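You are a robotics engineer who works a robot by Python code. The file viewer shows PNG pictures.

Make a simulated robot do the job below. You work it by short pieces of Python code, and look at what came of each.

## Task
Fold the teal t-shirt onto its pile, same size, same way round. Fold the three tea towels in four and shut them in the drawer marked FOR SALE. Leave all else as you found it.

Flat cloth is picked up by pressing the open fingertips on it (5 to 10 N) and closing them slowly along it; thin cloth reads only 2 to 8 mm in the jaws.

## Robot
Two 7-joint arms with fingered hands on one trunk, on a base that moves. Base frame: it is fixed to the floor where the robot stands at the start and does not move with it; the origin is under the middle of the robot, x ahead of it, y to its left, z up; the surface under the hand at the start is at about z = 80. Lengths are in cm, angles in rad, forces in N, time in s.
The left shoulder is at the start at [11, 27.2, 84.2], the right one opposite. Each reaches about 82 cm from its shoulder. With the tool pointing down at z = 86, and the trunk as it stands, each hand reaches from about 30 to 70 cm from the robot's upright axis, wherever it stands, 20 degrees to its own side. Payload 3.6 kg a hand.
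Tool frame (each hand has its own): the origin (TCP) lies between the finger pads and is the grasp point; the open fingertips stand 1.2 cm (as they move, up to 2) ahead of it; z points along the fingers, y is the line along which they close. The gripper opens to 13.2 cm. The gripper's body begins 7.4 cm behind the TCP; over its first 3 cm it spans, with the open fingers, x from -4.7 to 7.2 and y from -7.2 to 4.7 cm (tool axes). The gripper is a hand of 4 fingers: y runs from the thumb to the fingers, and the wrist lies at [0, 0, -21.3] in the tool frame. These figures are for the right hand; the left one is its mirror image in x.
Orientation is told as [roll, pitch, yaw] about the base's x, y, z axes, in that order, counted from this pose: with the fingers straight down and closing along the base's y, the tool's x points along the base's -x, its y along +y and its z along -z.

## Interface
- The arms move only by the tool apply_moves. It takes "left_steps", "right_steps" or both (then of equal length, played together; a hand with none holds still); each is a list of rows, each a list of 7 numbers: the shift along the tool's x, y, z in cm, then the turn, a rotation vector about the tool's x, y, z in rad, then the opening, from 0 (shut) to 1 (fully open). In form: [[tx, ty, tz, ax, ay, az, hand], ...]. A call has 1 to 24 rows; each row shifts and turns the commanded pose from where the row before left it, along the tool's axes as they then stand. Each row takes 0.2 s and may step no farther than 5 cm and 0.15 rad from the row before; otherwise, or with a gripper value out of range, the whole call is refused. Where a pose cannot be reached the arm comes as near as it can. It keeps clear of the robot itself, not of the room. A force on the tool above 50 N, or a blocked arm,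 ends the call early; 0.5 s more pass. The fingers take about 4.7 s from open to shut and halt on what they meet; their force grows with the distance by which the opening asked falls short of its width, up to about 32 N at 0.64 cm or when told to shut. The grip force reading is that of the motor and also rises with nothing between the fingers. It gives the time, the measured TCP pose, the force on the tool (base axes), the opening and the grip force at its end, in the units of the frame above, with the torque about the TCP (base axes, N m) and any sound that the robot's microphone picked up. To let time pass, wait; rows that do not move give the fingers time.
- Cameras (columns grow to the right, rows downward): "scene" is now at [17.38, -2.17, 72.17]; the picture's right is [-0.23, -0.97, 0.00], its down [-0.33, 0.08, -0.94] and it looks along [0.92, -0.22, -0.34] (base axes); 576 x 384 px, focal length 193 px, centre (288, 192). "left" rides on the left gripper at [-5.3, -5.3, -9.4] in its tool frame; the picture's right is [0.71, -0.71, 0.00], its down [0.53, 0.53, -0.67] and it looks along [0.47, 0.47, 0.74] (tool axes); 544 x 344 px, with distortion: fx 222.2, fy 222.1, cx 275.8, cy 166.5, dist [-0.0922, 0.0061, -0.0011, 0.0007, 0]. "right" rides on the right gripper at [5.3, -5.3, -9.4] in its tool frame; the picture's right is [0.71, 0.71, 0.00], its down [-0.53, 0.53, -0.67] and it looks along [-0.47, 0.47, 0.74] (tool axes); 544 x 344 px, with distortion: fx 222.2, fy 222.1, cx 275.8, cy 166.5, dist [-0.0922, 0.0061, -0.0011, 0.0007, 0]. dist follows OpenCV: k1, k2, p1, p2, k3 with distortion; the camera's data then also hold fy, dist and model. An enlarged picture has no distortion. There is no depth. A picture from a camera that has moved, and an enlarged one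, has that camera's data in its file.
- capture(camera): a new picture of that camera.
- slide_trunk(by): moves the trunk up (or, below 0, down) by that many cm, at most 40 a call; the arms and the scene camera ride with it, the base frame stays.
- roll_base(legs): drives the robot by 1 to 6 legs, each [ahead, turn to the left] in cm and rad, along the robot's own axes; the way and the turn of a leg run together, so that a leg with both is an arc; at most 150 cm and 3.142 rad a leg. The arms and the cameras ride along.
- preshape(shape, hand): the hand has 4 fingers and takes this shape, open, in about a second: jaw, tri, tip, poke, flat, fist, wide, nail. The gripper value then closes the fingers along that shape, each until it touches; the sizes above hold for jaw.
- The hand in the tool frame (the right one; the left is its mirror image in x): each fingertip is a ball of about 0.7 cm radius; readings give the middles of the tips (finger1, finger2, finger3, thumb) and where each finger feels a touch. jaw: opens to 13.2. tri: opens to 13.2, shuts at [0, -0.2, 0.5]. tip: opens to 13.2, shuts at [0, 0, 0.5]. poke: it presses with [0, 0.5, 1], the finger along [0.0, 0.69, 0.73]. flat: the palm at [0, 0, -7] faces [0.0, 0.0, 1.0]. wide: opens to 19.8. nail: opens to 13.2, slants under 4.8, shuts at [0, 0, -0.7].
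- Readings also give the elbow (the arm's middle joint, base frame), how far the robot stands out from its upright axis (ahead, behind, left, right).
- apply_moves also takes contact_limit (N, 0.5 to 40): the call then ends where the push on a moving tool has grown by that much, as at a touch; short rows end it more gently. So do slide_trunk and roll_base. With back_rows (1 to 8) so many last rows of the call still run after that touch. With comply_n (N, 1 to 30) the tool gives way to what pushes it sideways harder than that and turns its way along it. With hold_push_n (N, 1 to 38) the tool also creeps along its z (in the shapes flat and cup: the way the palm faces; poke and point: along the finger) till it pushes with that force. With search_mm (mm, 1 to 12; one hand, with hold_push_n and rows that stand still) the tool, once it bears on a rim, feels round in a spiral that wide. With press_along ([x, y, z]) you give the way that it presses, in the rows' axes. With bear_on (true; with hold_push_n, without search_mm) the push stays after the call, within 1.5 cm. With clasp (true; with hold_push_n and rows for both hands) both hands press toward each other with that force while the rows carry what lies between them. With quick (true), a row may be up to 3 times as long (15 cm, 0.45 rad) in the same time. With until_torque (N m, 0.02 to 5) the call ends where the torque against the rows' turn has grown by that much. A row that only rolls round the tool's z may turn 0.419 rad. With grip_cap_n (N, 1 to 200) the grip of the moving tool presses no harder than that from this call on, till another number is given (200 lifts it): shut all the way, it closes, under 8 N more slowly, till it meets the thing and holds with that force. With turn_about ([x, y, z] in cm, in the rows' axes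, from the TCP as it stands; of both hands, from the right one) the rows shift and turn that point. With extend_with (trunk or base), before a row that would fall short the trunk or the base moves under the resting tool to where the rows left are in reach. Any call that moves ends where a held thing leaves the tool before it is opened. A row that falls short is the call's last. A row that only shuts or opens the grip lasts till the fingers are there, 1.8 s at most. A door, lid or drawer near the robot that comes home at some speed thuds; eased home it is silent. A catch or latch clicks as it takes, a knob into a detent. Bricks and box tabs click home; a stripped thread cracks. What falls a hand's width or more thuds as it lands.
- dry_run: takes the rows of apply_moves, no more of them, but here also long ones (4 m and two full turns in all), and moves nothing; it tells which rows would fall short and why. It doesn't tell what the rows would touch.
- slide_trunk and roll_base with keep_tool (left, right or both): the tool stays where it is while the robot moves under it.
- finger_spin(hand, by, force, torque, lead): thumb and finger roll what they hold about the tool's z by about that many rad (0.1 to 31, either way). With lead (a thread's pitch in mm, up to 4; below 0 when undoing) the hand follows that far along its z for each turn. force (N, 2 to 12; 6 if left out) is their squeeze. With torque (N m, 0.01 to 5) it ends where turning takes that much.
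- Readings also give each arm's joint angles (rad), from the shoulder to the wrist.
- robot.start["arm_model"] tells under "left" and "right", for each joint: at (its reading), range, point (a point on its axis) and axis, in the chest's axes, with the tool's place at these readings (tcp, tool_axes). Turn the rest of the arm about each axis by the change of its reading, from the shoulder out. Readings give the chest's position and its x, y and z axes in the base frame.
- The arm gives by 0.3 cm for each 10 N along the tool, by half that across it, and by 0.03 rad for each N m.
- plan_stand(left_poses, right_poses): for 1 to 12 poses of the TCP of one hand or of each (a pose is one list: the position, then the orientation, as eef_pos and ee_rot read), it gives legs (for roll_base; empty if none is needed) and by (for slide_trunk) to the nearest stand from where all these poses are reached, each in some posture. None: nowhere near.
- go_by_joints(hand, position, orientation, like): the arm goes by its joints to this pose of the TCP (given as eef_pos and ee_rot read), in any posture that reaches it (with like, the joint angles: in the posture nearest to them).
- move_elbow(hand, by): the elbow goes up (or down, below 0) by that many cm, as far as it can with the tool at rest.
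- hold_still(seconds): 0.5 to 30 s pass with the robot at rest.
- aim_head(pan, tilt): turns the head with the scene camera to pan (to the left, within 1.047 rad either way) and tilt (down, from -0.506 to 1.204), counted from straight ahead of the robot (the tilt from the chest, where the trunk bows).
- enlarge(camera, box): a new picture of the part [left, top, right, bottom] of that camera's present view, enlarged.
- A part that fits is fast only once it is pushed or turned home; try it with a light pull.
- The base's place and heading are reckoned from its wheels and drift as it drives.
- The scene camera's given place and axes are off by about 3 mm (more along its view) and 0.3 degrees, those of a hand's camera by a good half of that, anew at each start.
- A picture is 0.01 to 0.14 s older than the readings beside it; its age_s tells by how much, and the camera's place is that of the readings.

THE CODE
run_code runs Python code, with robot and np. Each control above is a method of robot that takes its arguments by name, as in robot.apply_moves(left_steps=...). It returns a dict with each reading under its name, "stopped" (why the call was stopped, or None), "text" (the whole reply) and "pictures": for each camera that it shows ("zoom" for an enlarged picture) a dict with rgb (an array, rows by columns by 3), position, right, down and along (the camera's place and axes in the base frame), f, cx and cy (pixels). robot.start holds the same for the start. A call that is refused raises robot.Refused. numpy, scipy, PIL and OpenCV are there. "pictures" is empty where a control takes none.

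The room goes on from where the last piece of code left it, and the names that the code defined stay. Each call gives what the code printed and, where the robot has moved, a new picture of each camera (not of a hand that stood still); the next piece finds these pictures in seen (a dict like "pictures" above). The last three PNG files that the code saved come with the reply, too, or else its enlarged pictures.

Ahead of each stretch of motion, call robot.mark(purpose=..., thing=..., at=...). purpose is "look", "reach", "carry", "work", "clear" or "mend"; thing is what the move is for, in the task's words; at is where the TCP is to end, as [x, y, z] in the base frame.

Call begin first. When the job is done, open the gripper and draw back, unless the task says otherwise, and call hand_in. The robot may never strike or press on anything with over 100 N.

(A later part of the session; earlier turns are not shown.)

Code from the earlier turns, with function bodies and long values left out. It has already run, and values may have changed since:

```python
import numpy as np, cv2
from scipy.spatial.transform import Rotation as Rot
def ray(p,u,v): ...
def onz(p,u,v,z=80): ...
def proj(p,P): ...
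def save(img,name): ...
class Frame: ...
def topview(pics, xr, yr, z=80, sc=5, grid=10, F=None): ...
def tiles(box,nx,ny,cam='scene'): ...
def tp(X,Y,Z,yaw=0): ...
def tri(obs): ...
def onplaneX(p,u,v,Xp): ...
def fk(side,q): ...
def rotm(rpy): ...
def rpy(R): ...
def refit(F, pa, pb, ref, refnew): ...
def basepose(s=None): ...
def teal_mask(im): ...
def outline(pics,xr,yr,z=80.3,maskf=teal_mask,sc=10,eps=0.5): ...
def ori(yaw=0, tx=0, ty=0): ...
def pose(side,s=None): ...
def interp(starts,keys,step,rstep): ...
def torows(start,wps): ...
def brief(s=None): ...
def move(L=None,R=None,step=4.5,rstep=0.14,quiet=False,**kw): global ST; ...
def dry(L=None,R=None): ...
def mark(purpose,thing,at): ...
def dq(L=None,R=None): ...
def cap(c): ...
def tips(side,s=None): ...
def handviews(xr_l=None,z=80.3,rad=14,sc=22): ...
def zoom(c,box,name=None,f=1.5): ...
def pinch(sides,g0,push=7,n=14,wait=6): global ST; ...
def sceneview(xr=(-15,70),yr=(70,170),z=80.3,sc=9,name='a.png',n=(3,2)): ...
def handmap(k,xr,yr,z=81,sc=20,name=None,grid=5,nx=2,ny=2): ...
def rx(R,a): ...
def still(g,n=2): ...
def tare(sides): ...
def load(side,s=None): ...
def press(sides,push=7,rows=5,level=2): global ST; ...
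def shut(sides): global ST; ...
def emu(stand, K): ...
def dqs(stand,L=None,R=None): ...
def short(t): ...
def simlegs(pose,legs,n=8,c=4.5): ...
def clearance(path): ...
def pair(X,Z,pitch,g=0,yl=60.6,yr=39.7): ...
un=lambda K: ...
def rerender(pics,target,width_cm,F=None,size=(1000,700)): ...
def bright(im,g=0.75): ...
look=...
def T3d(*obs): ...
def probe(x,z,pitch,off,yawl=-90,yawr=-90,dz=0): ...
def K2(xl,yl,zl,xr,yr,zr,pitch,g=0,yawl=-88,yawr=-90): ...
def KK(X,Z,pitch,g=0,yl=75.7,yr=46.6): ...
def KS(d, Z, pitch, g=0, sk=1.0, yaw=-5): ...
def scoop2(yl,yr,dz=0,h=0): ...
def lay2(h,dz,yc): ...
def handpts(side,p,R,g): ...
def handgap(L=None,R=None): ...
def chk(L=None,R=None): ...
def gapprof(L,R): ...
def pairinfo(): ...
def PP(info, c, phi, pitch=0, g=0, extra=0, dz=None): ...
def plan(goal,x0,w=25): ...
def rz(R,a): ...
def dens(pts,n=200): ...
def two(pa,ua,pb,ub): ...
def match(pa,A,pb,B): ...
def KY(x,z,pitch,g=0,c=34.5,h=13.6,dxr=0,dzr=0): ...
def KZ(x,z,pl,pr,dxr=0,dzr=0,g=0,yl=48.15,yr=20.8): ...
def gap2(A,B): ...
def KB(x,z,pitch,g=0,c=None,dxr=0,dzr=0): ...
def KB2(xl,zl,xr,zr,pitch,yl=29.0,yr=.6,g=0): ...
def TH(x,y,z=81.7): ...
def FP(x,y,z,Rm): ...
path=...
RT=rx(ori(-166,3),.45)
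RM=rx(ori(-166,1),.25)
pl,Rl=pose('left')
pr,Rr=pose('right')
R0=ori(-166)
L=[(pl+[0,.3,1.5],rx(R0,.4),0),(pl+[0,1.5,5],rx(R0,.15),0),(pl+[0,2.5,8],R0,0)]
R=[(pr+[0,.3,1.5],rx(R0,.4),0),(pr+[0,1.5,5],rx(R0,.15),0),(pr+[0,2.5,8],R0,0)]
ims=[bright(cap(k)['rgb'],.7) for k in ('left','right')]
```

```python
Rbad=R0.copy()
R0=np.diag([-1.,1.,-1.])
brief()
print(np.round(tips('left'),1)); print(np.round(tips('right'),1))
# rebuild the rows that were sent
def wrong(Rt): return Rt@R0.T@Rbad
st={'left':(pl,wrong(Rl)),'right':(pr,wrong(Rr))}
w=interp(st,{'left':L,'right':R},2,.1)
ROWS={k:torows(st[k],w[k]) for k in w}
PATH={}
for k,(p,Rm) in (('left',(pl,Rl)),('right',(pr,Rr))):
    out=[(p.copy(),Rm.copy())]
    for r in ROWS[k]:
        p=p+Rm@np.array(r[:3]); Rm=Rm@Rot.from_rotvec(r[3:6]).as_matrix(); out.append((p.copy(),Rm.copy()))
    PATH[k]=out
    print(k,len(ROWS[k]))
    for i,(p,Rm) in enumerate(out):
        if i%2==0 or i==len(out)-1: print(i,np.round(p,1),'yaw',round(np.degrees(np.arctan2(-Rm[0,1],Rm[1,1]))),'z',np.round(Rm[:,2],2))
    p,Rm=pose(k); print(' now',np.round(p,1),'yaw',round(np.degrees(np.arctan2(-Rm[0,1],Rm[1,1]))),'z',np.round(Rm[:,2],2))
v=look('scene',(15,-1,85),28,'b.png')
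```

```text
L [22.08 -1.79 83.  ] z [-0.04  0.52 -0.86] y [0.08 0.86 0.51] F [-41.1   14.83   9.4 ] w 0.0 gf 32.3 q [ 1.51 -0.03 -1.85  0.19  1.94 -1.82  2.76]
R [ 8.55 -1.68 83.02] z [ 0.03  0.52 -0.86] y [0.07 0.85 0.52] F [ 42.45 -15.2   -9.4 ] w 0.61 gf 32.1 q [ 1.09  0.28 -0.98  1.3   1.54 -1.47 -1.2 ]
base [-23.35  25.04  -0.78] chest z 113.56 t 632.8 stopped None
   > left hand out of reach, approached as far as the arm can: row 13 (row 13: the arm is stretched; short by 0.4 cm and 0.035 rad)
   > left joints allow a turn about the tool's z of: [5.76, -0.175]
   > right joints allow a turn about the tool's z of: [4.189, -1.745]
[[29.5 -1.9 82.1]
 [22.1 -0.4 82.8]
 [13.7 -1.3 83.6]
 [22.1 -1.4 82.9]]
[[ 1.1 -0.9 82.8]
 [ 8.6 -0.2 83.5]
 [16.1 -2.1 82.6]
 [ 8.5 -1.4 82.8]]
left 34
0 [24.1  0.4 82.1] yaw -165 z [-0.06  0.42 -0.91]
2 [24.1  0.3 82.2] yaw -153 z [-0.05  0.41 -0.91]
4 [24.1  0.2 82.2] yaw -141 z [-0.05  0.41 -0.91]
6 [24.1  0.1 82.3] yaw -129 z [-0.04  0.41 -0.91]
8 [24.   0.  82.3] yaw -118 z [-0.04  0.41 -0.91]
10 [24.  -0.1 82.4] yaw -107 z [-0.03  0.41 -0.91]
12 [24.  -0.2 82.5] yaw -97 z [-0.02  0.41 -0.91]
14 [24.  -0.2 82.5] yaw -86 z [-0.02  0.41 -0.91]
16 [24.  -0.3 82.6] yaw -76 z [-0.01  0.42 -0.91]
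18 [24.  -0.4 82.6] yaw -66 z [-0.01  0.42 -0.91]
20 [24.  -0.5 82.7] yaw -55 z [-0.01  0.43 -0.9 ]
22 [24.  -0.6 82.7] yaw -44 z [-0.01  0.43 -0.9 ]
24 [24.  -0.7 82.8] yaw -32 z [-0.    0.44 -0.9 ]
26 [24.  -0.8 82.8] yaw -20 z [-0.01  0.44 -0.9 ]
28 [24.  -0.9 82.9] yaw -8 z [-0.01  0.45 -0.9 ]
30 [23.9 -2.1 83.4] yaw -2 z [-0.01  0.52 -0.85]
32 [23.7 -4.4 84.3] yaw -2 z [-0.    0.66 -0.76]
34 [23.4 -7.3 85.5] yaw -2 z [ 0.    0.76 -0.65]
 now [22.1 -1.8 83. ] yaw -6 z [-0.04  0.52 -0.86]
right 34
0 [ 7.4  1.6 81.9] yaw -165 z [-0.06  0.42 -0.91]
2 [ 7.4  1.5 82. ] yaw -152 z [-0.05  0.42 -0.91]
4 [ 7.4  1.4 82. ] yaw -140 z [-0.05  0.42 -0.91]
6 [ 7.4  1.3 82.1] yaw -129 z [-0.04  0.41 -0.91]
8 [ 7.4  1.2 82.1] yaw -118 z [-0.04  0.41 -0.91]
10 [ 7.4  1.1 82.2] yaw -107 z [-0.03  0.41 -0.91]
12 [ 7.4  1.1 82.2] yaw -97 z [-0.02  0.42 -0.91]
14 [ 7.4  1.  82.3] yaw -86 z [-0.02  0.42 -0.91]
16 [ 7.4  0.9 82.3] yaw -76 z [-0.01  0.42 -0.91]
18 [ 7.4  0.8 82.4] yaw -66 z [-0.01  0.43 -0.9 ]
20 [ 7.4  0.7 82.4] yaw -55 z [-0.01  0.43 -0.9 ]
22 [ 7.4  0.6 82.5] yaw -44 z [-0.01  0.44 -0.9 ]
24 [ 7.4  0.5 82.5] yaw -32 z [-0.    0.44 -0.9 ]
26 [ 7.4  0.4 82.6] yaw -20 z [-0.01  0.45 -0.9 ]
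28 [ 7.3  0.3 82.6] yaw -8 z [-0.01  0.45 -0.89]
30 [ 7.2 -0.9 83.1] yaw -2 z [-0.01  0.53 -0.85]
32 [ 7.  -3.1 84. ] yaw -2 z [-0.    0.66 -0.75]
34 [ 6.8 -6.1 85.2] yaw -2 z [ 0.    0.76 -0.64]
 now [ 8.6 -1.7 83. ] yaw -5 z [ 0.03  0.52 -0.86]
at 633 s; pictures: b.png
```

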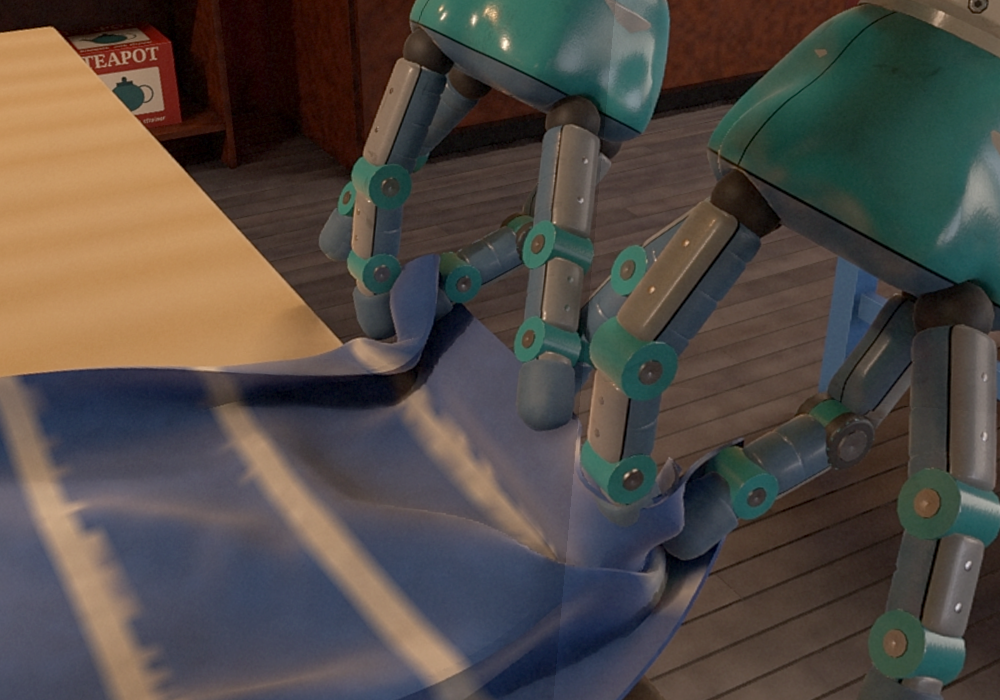

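```python
def back(i,d):
    (a,Ra),(b,Rb)=PATH['left'][i],PATH['right'][i]; c=(a[0]+b[0])/2-.3
    return (np.array([c+d/2,a[1]*.7+b[1]*.3,a[2]+.3]),Ra,0),(np.array([c-d/2,a[1]*.3+b[1]*.7,b[2]+.4]),Rb,0)
K=[back(27,13.3),back(24,13.4),back(20,14.0)]
L,R=un(K)
t=short(dq(L,R)); print(t,handgap(L,R))
if t=='OK':
    mark('mend','blue tea towel',L[-1][0])
    move(L,R,step=1.5,rstep=.13)
    v=look('scene',(15,1,84),34,'b.png')
```

```text
OK (-0.2, 0.0)
L [23.25  0.   83.03] z [ 0.02  0.42 -0.91] y [0.76 0.58 0.28] F [-17.12   3.9    1.9 ] w 0.0 gf 31.0 q [ 1.55  0.33 -1.75  0.9   1.85 -1.6   2.3 ]
R [ 7.58  0.87 83.  ] z [-0.02  0.44 -0.9 ] y [0.77 0.59 0.26] F [18.5  -4.04 -1.4 ] w 0.72 gf 31.7 q [ 1.12  0.25 -1.04  1.37  1.48 -1.5  -0.28]
base [-23.35  25.04  -0.78] chest z 113.68 t 635.5 stopped None
   > left joints allow a turn about the tool's z of: [5.236, -0.698]
   > right joints allow a turn about the tool's z of: [3.316, -2.618]
at 636 s; pictures: scene, right, left, b.png
```

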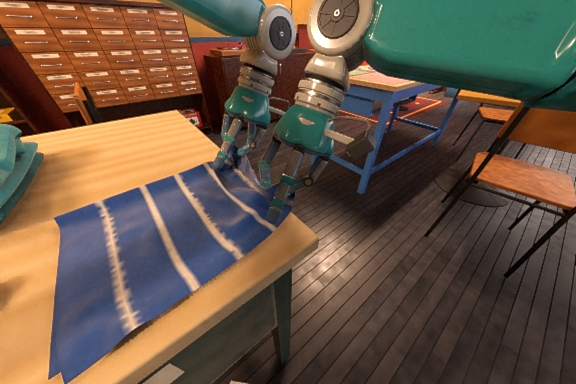

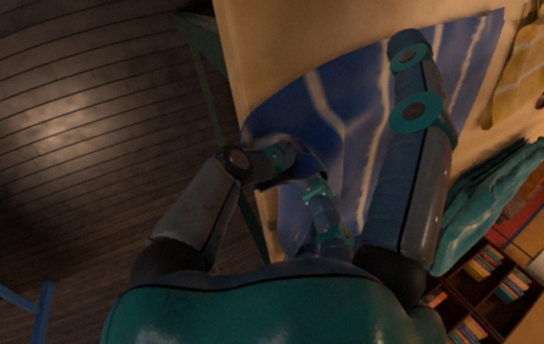

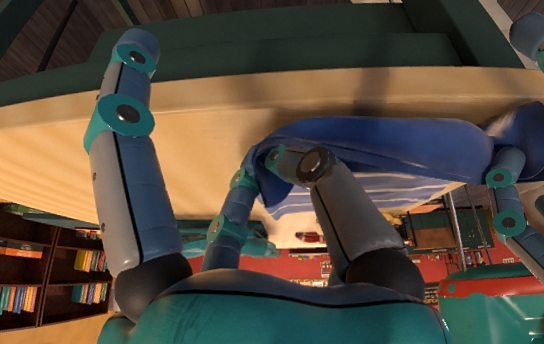

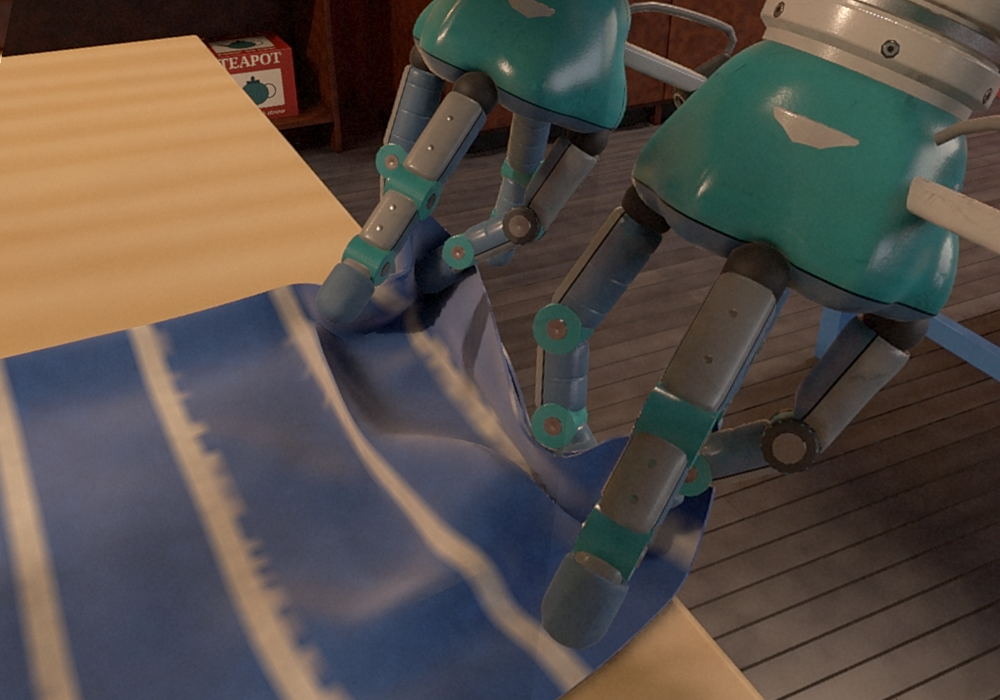

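```python
def back(i,d,dz=.6):
    (a,Ra),(b,Rb)=PATH['left'][i],PATH['right'][i]; c=15.45
    return (np.array([c+d/2,a[1]+.3,a[2]+dz]),Ra,0),(np.array([c-d/2,b[1]+.2,b[2]+dz+.1]),Rb,0)
K=[back(17,14.4,.5),back(12,14.7,.8),back(6,14.9,1.2),back(0,15.0,1.6)]
L,R=un(K)
t=short(dq(L,R)); print(t,handgap(L,R))
if t=='OK':
    move(L,R,step=1.5,rstep=.13)
    ims=[bright(cap(k)['rgb'],.7) for k in ('left','right')]
    save(np.hstack([cv2.resize(i,None,fx=1.5,fy=1.5) for i in ims]),'a.png')
    v=look('scene',(15,3,84),40,'b.png')
```

```text
OK (-0.9, 0.75)
L [23.87  0.65 83.85] z [-0.05  0.41 -0.91] y [ 0.24 -0.88 -0.41] F [-0.76 -0.19 -0.1 ] w 0.0 gf 31.8 q [ 1.49  0.38 -1.61  0.9   1.77 -1.68  0.25]
R [ 7.28  2.08 83.51] z [-0.08  0.42 -0.9 ] y [ 0.25 -0.87 -0.43] F [ 1.53 -0.63 -0.1 ] w 0.68 gf 31.7 q [ 1.11  0.18 -0.99  1.34  1.43 -1.6   1.75]
base [-23.35  25.04  -0.78] chest z 113.8 t 642.3 stopped None
   > left joints allow a turn about the tool's z of: [3.142, -2.793]
   > right joints allow a turn about the tool's z of: [1.222, -4.712]
at 642 s; pictures: scene, right, left, a.png, b.png
```

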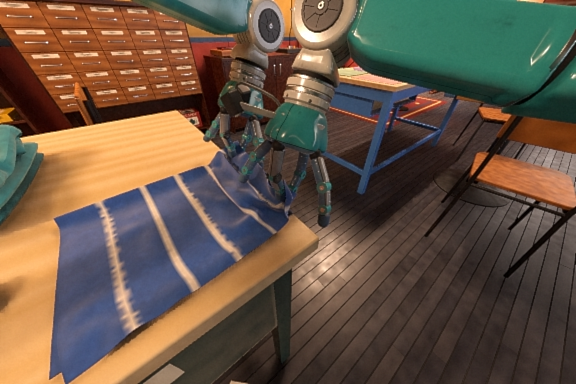

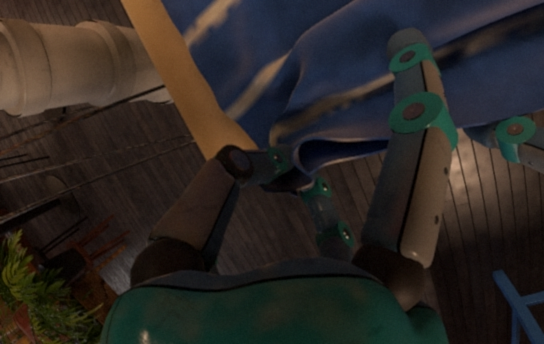

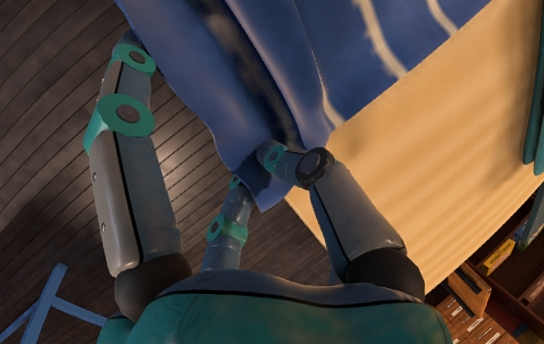

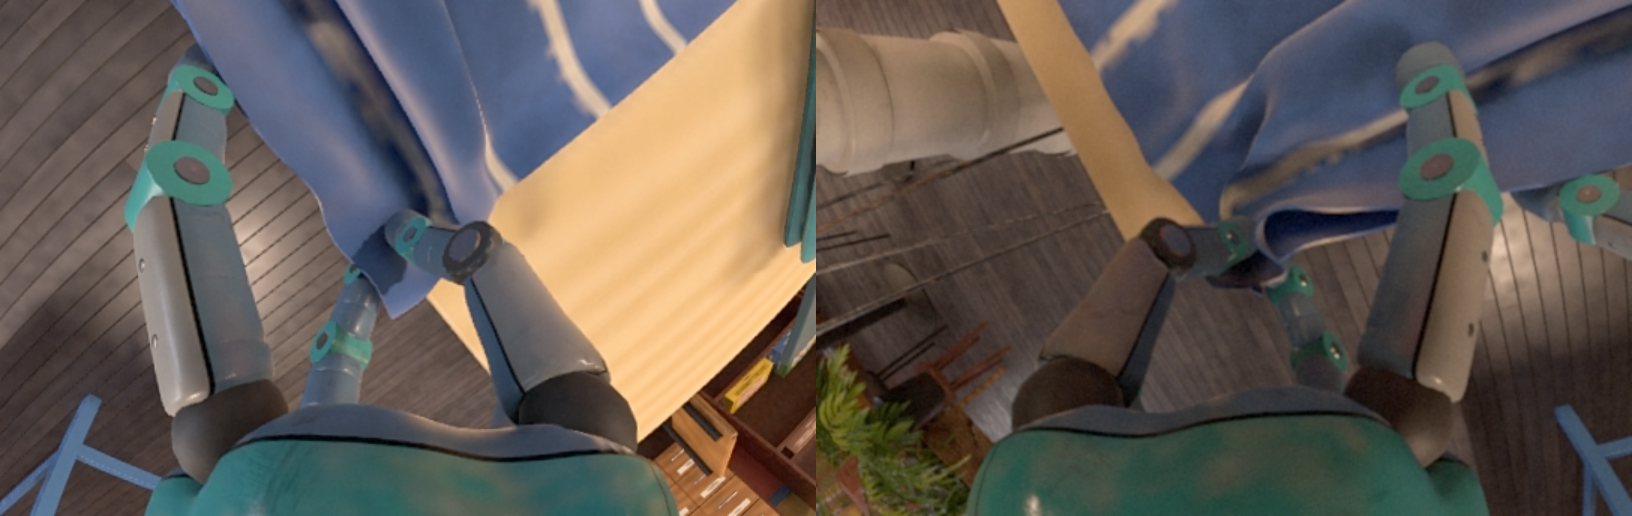

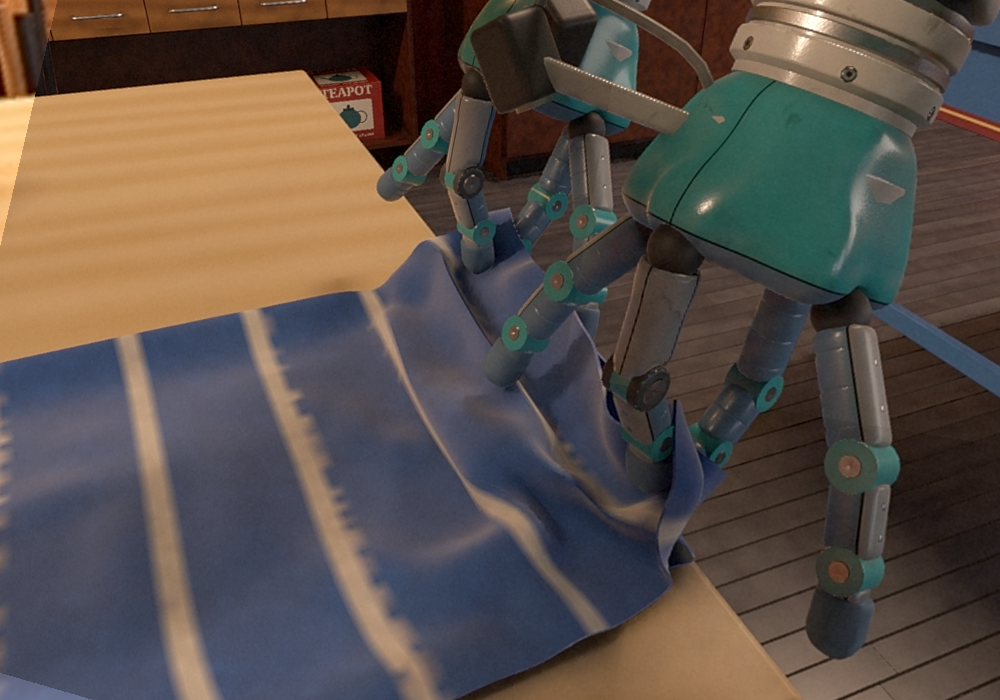

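```python
def go(L=None,R=None,mingap=0.3,**kw):
    assert np.allclose(R0,np.diag([-1.,1.,-1.]))
    t=short(dq(L,R)); g=handgap(L,R); print('reach',t,'| hand gap',g)
    if t!='OK' or g[0]<mingap:
        print('NOT MOVED'); return False
    move(L,R,**kw); return True
pl,Rl=pose('left'); pr,Rr=pose('right')
RV=ori(-166)
def both(d,a,dx=0): return (pl+np.array(d)+[dx,0,0],rx(RV,a),0),(pr+np.array(d)+[-dx,0,.25],rx(RV,a),0)
K=[both([0,.5,3],.35),both([0,2,8],.15),both([-.5,4,14],0)]
L,R=un(K)
mark('work','blue tea towel',L[-1][0])
if go(L,R,step=2.5,rstep=.1,mingap=0):
    ims=[bright(cap(k)['rgb'],.7) for k in ('left','right')]
    save(np.hstack([cv2.resize(i,None,fx=1.5,fy=1.5) for i in ims]),'a.png')
    v=look('scene',(15,8,88),50,'b.png')
```

```text
reach OK | hand gap (1.6, 0.0)
L [23.21  4.7  97.78] z [ 0. -0. -1.] y [ 0.24 -0.97  0.  ] F [-0.36  0.02 -0.2 ] w 0.0 gf 32.1 q [ 1.66  0.95 -1.47  1.73  1.77 -1.43  0.56]
R [ 6.71  6.09 97.78] z [ 0.  0. -1.] y [ 0.24 -0.97 -0.  ] F [ 1.05 -0.77 -0.5 ] w 0.68 gf 32.0 q [ 1.58  0.17 -1.1   1.59  1.51 -1.74  2.25]
base [-23.35  25.04  -0.78] chest z 113.88 t 644.5 stopped None
   > left joints allow a turn about the tool's z of: [3.491, -2.443]
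   > right joints allow a turn about the tool's z of: [0.698, -5.236]
at 646 s; pictures: scene, right, left, a.png, b.png
```

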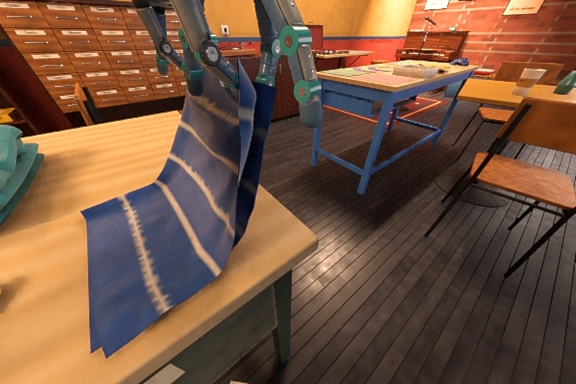

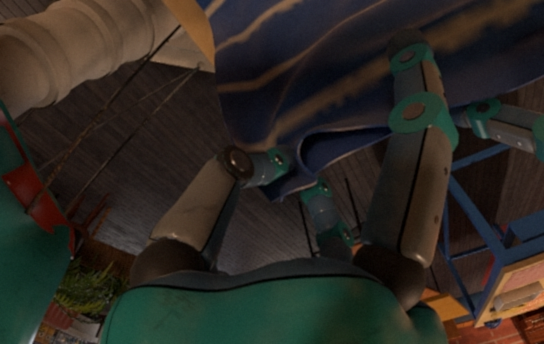

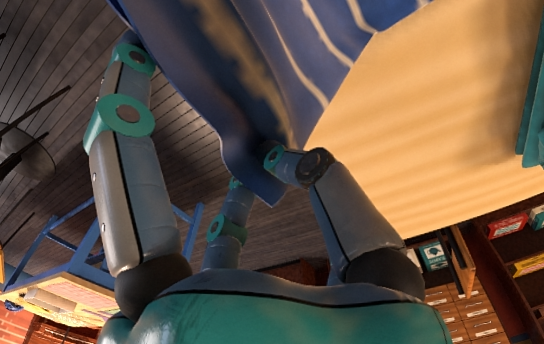

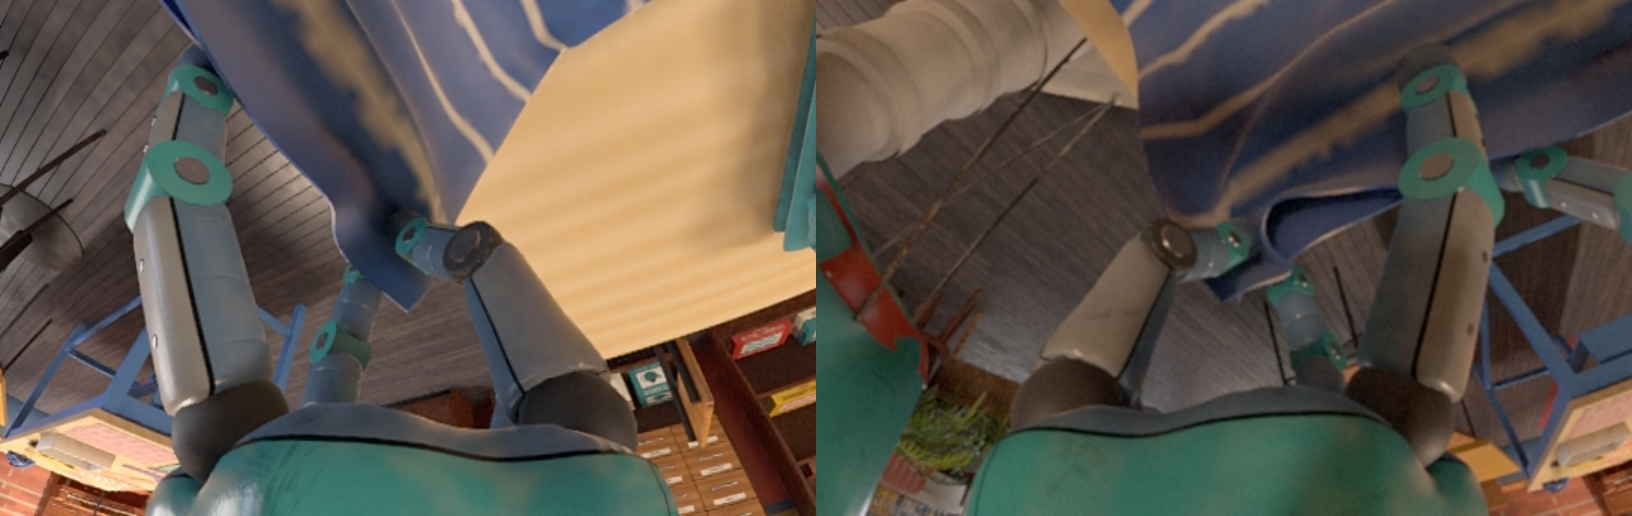

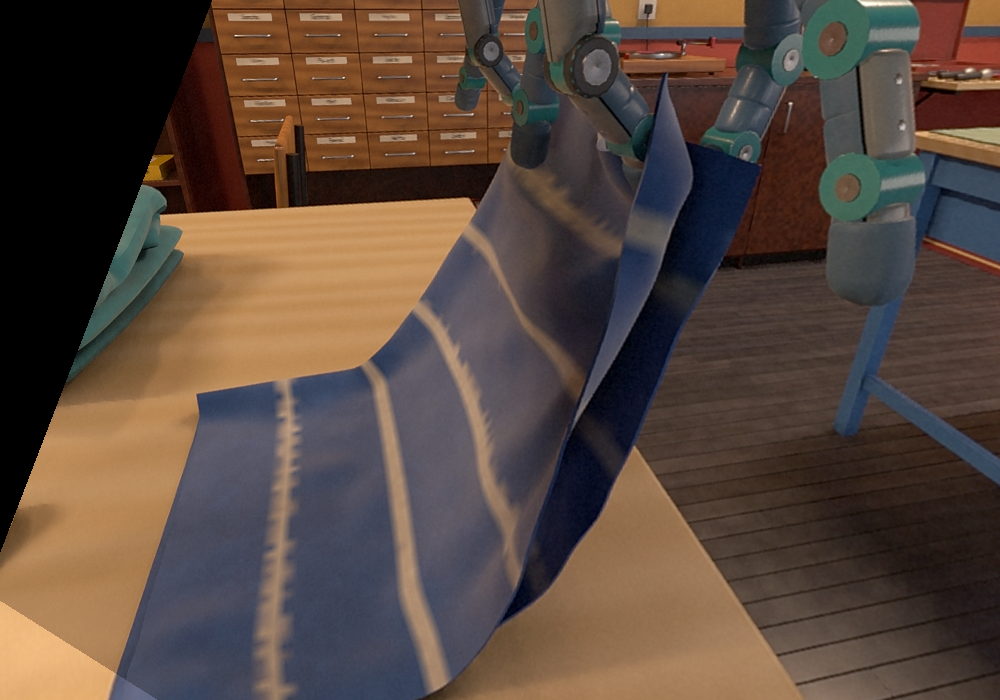

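```python
PI=pairinfo(); print(PI['half'],PI['dz'],PI['phi'],PI['c'])
FOLD=[(-3.4,116,0),(-3.4,106,0),(-3.4,99,0),(0,96,5),(5,95.5,10),(10.5,96.3,18),(15.5,97.5,26),(19.3,98.7,32),(16.2,95.3,37),(12,91.3,42),(8.3,87.6,47),(5.3,84.8,50),(4.1,84.3,50)]
for legs in ([[-10,0],[0,.5]],[[-12,0],[0,.5]],[[-12,0],[0,.35]],[[-14,0],[0,.5]],[[-12,0],[0,.62]]):
    P=simlegs(tuple(basepose()),legs); e=P[-1]
    K=[PP(PI,(x,17,z),90,p) for x,z,p in FOLD]; L,R=un(K)
    print(legs,np.round(e,2),clearance(P),short(dqs((e[0],e[1],np.degrees(e[2])),L,R)))
```

```text
8.279445935568393 0.0 -4.830494948848517 [14.96  5.39 97.78]
[[-10, 0], [0, 0.5]] [-31.6   30.14  -0.28] (np.float64(5.6), np.float64(24.2)) OK
[[-12, 0], [0, 0.5]] [-33.02  31.54  -0.28] (np.float64(5.9), np.float64(24.4)) OK
[[-12, 0], [0, 0.35]] [-32.79  32.17  -0.43] (np.float64(5.9), np.float64(24.4)) OK
[[-14, 0], [0, 0.5]] [-34.45  32.95  -0.28] (np.float64(6.1), np.float64(24.6)) OK
[[-12, 0], [0, 0.62]] [-33.14  31.02  -0.16] (np.float64(5.9), np.float64(24.4)) OK
at 647 s; pictures: scene
```

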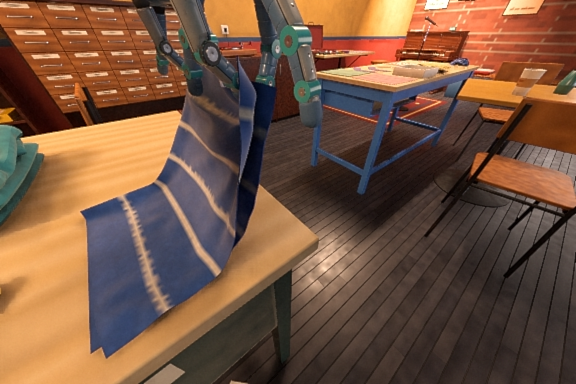

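```python
K=[PP(PI,(14.5,7.5,106),-4),PP(PI,(13.5,8.5,113),0),PP(PI,(12.5,7.5,116),10),PP(PI,(11,5,116.5),25)]
L,R=un(K)
legs=[[-3,0],[-9,.55]]
P=simlegs(tuple(basepose()),legs); print(P[-1],clearance(P))
mark('work','blue tea towel',L[-1][0])
if go(L,R,step=3,rstep=.1):
    pass
```

```text
[-34.45  29.29  -0.23] (np.float64(4.8), np.float64(23.6))
reach OK | hand gap (1.5, 0.83)
L [ 18.5    8.5  116.51] z [ 0.  0. -1.] y [ 0.69 -0.72 -0.  ] F [-0.26 -0.18  0.1 ] w 0.0 gf 32.1 q [ 2.03  1.05 -1.38  1.73  2.12 -1.71  1.12]
R [  3.52   1.54 116.44] z [-0.  0. -1.] y [ 0.69 -0.72 -0.  ] F [ 0.76  0.19 -0.4 ] w 0.68 gf 31.7 q [ 2.02  0.47 -1.11  1.51  2.01 -1.78  1.59]
base [-23.36  25.05  -0.78] chest z 113.83 t 649.7 stopped None
   > left joints allow a turn about the tool's z of: [4.189, -2.443]
   > right joints allow a turn about the tool's z of: [1.92, -4.538]
at 650 s; pictures: scene, right, left
```

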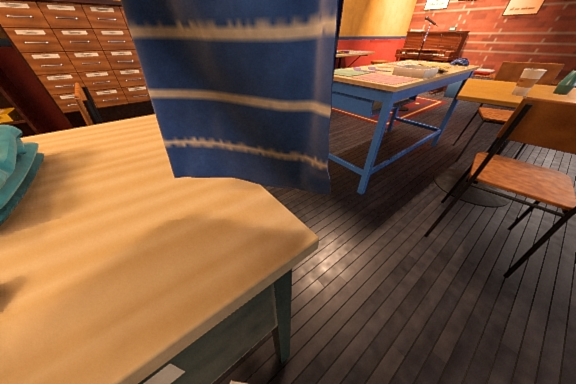

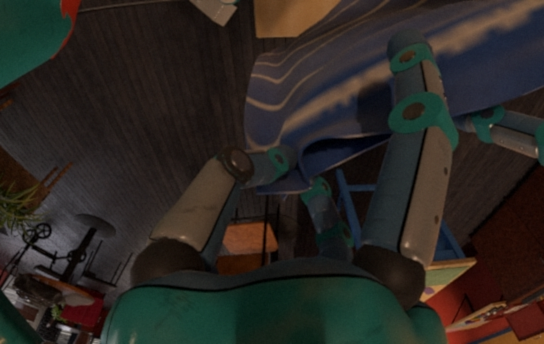

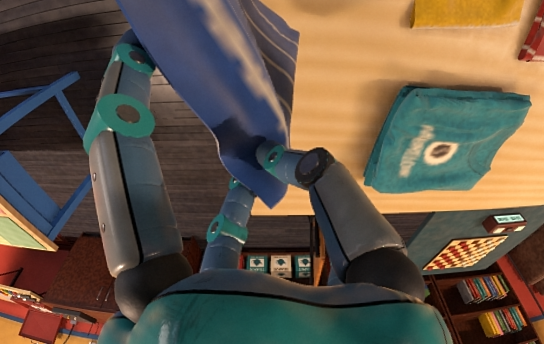

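```python
legs=[[-4,0],[-6,.5]]
P=simlegs(tuple(basepose()),legs); e=P[-1]; print(e,clearance(P))
K=[PP(PI,(x,17,z),90,p) for x,z,p in FOLD]; L,R=un(K)
t=short(dqs((e[0],e[1],np.degrees(e[2])),L,R)); print(t)
if t=='OK' and clearance(P)[0]>3:
    mark('work','blue tea towel',(7,29,116))
    ST=robot.roll_base(legs=legs); brief()
    print(pairinfo()['phi'],pairinfo()['c'])
```

```text
[-32.46  28.92  -0.28] (np.float64(4.9), np.float64(23.7))
OK
L [ 13.01  34.83 116.5 ] z [ 0.01  0.   -1.  ] y [ 0.96 -0.28  0.  ] F [-0.26 -0.18 -0.2 ] w 0.0 gf 32.3 q [ 2.03  1.06 -1.38  1.74  2.12 -1.71  1.13]
R [  3.42  21.35 116.46] z [-0.  0. -1.] y [ 0.96 -0.28 -0.  ] F [ 1.08 -0.05 -0.7 ] w 0.68 gf 32.3 q [ 2.02  0.47 -1.11  1.51  2.01 -1.78  1.59]
base [-31.72  28.13  -0.27] chest z 113.83 t 655.0 stopped None
54.5776506616923 [  8.22  28.09 116.48]
at 655 s; pictures: scene, right, left
```

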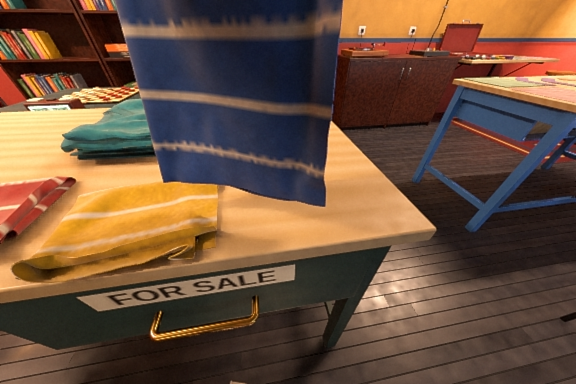

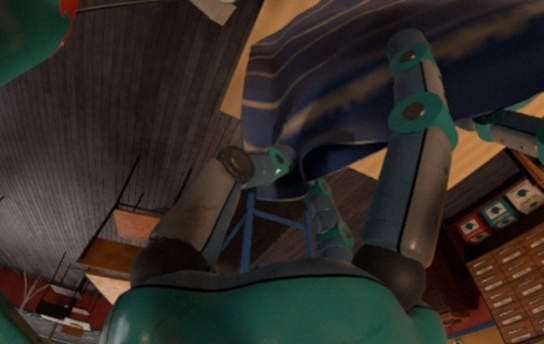

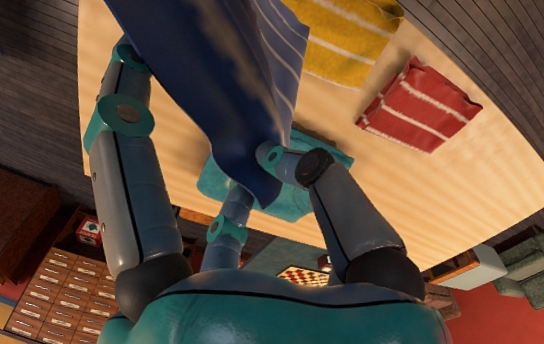

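```python
ps=sceneview(xr=(-10,40),yr=(-10,70),z=80,sc=14,name='a.png')
v=look('scene',(5,42,81),36,'b.png')
```

```text
at 657 s; pictures: a.png, b.png
```

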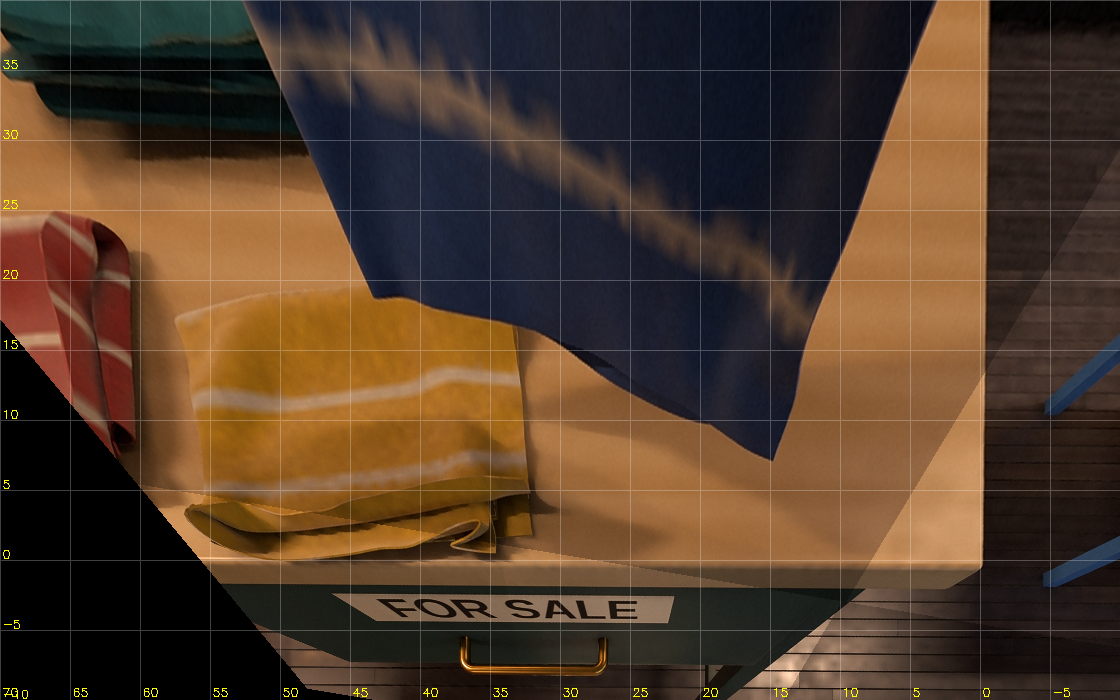

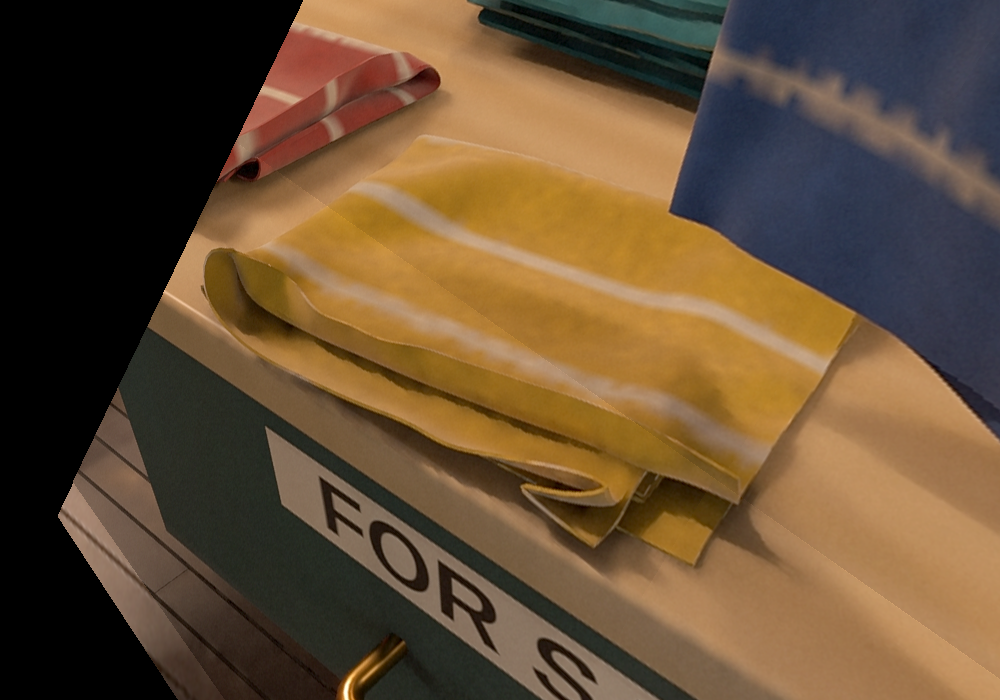

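```python
YC=16.8
K=[PP(PI,(5,25,116.3),64),PP(PI,(1.5,21.5,116),74),PP(PI,(-1.5,18.5,115.5),83),PP(PI,(-3.4,YC,113),90),PP(PI,(-3.4,YC,106),90),PP(PI,(-3.2,YC,100),90),
   PP(PI,(0,YC,96.3),90,5,extra=-.05),PP(PI,(5,YC,95.5),90,10,extra=-.1),PP(PI,(10.5,YC,96.3),90,18,extra=-.1),PP(PI,(15.5,YC,97.5),90,26,extra=-.1),PP(PI,(18.5,YC,98.4),90,31,extra=-.1)]
L,R=un(K)
mark('work','blue tea towel',L[-1][0])
if go(L,R,step=2.5,rstep=.09):
    ps=sceneview(xr=(-10,30),yr=(-5,40),z=80.3,sc=20,name='a.png')
    v=look('scene',(8,16,85),48,'b.png')
```

```text
reach OK | hand gap (1.5, 0.98)
L [18.42 24.96 98.45] z [ 0.51 -0.   -0.86] y [0.81 0.32 0.49] F [-0.04 -0.22 -0.1 ] w 0.0 gf 32.2 q [ 2.1   0.64 -1.93  1.91  1.42 -1.11  2.31]
R [18.53  8.59 98.5 ] z [ 0.51  0.   -0.86] y [0.81 0.32 0.48] F [ 0.76  0.19 -0.8 ] w 0.68 gf 31.9 q [ 1.58  0.7  -1.33  1.77  1.16 -1.29  0.88]
base [-31.72  28.11  -0.27] chest z 113.88 t 664.7 stopped None
   > left joints allow a turn about the tool's z of: [5.236, -0.698]
   > right joints allow a turn about the tool's z of: [2.967, -4.014]
at 665 s; pictures: scene, right, left, a.png, b.png
```

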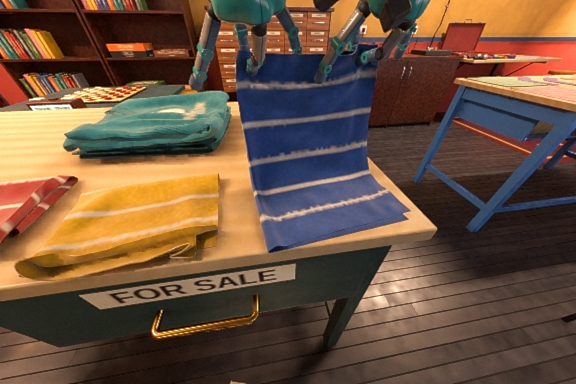

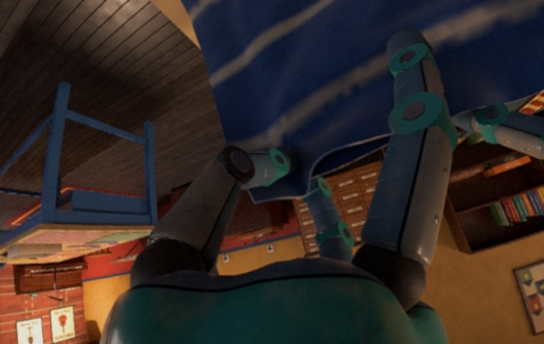

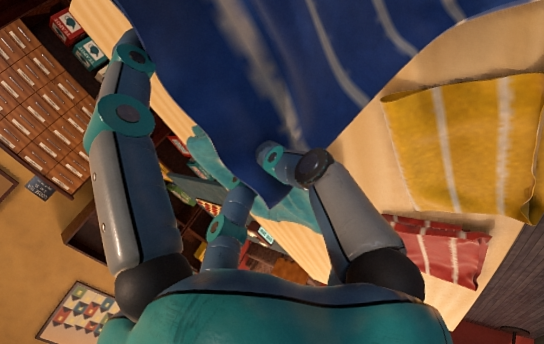

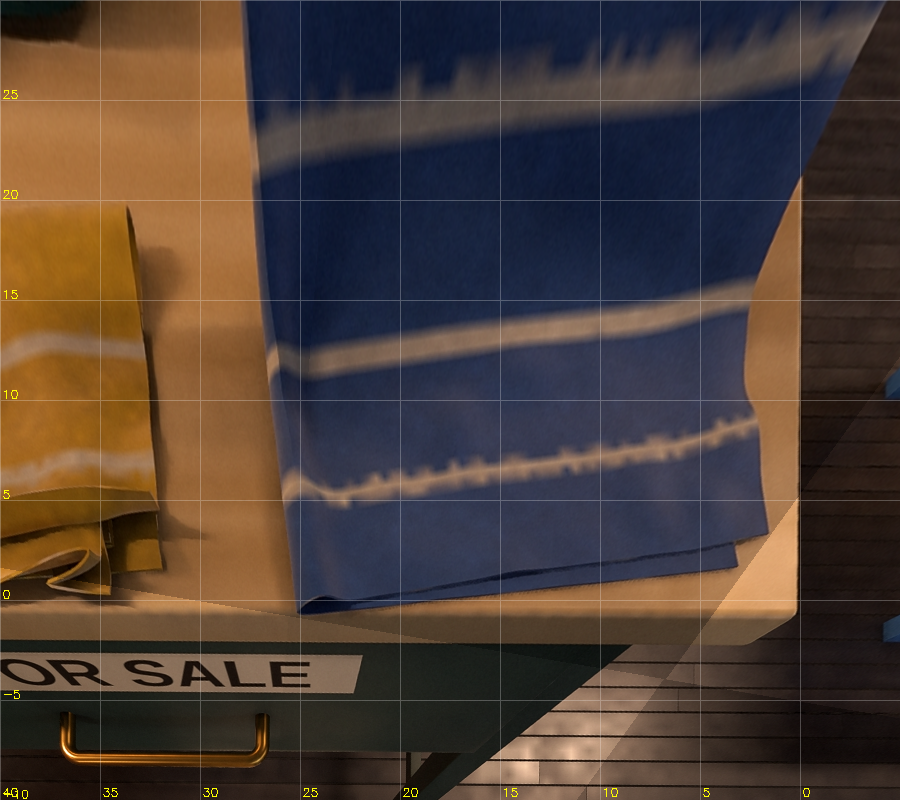

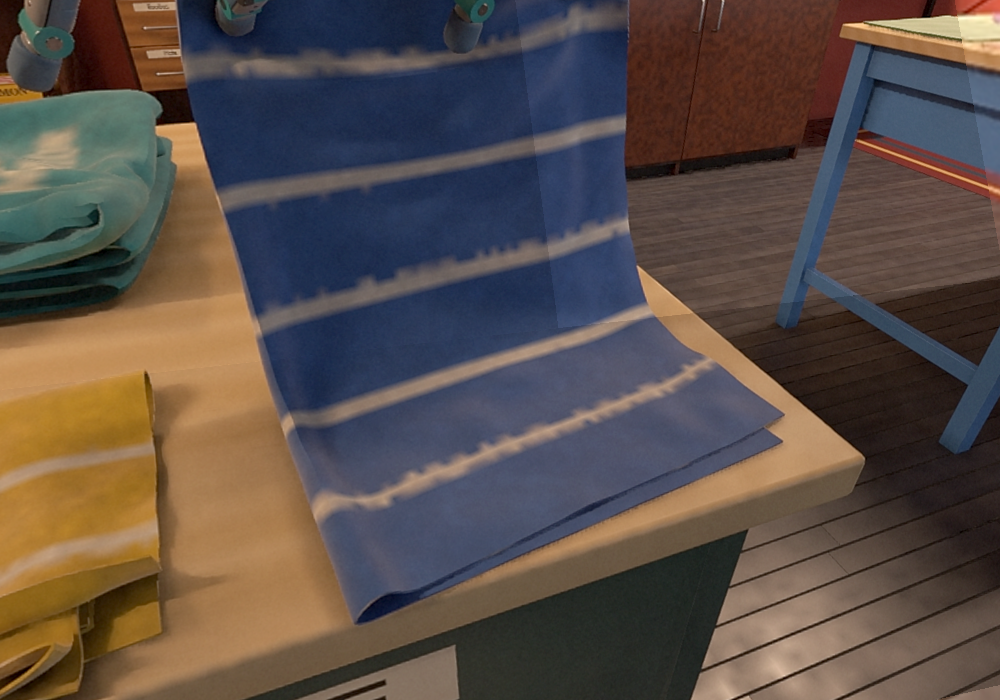

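```python
c0=np.array([.8,13.65]); ang=7; u=np.array([np.cos(np.radians(ang)),np.sin(np.radians(ang))])
def S(s,z,p,g=0,a=ang,dy=0): 
    c=c0+u*s; return PP(PI,(c[0],c[1]+dy,z),90+a,p,g,extra=-.1)
K=[S(17.6,97.6,33,a=4,dy=.4),S(15.3,95.3,37,a=6),S(11.1,91.3,42),S(7.4,87.6,47),S(4.4,84.8,50)]
L,R=un(K)
mark('work','blue tea towel',L[-1][0])
if go(L,R,step=1.6,rstep=.08):
    ps=sceneview(xr=(-10,30),yr=(-5,40),z=80.3,sc=20,name='a.png')
    v=look('scene',(6,14,83),44,'b.png')
    ims=[bright(cap(k)['rgb'],.7) for k in ('left','right')]
    save(np.hstack([cv2.resize(i,None,fx=1.5,fy=1.5) for i in ims]),'c.png')
```

```text
reach OK | hand gap (1.5, 0.93)
L [ 4.18 22.26 84.81] z [ 0.76  0.1  -0.64] y [0.56 0.39 0.73] F [-0.06 -0.08 -0.1 ] w 0.0 gf 31.7 q [ 1.62  0.08 -1.83  1.95  0.91 -1.88  3.01]
R [ 6.12  6.03 84.72] z [ 0.76  0.09 -0.64] y [0.57 0.4  0.72] F [ 1.28  0.05 -0.8 ] w 0.68 gf 32.1 q [ 1.08  0.88 -1.56  2.32  0.12 -1.26  1.25]
base [-31.72  28.11  -0.27] chest z 113.83 t 668.9 stopped None
   > left joints allow a turn about the tool's z of: [0.873, 0.0]
   > right joints allow a turn about the tool's z of: [3.491, -5.411]
at 669 s; pictures: scene, right, left, a.png, b.png, c.png
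```

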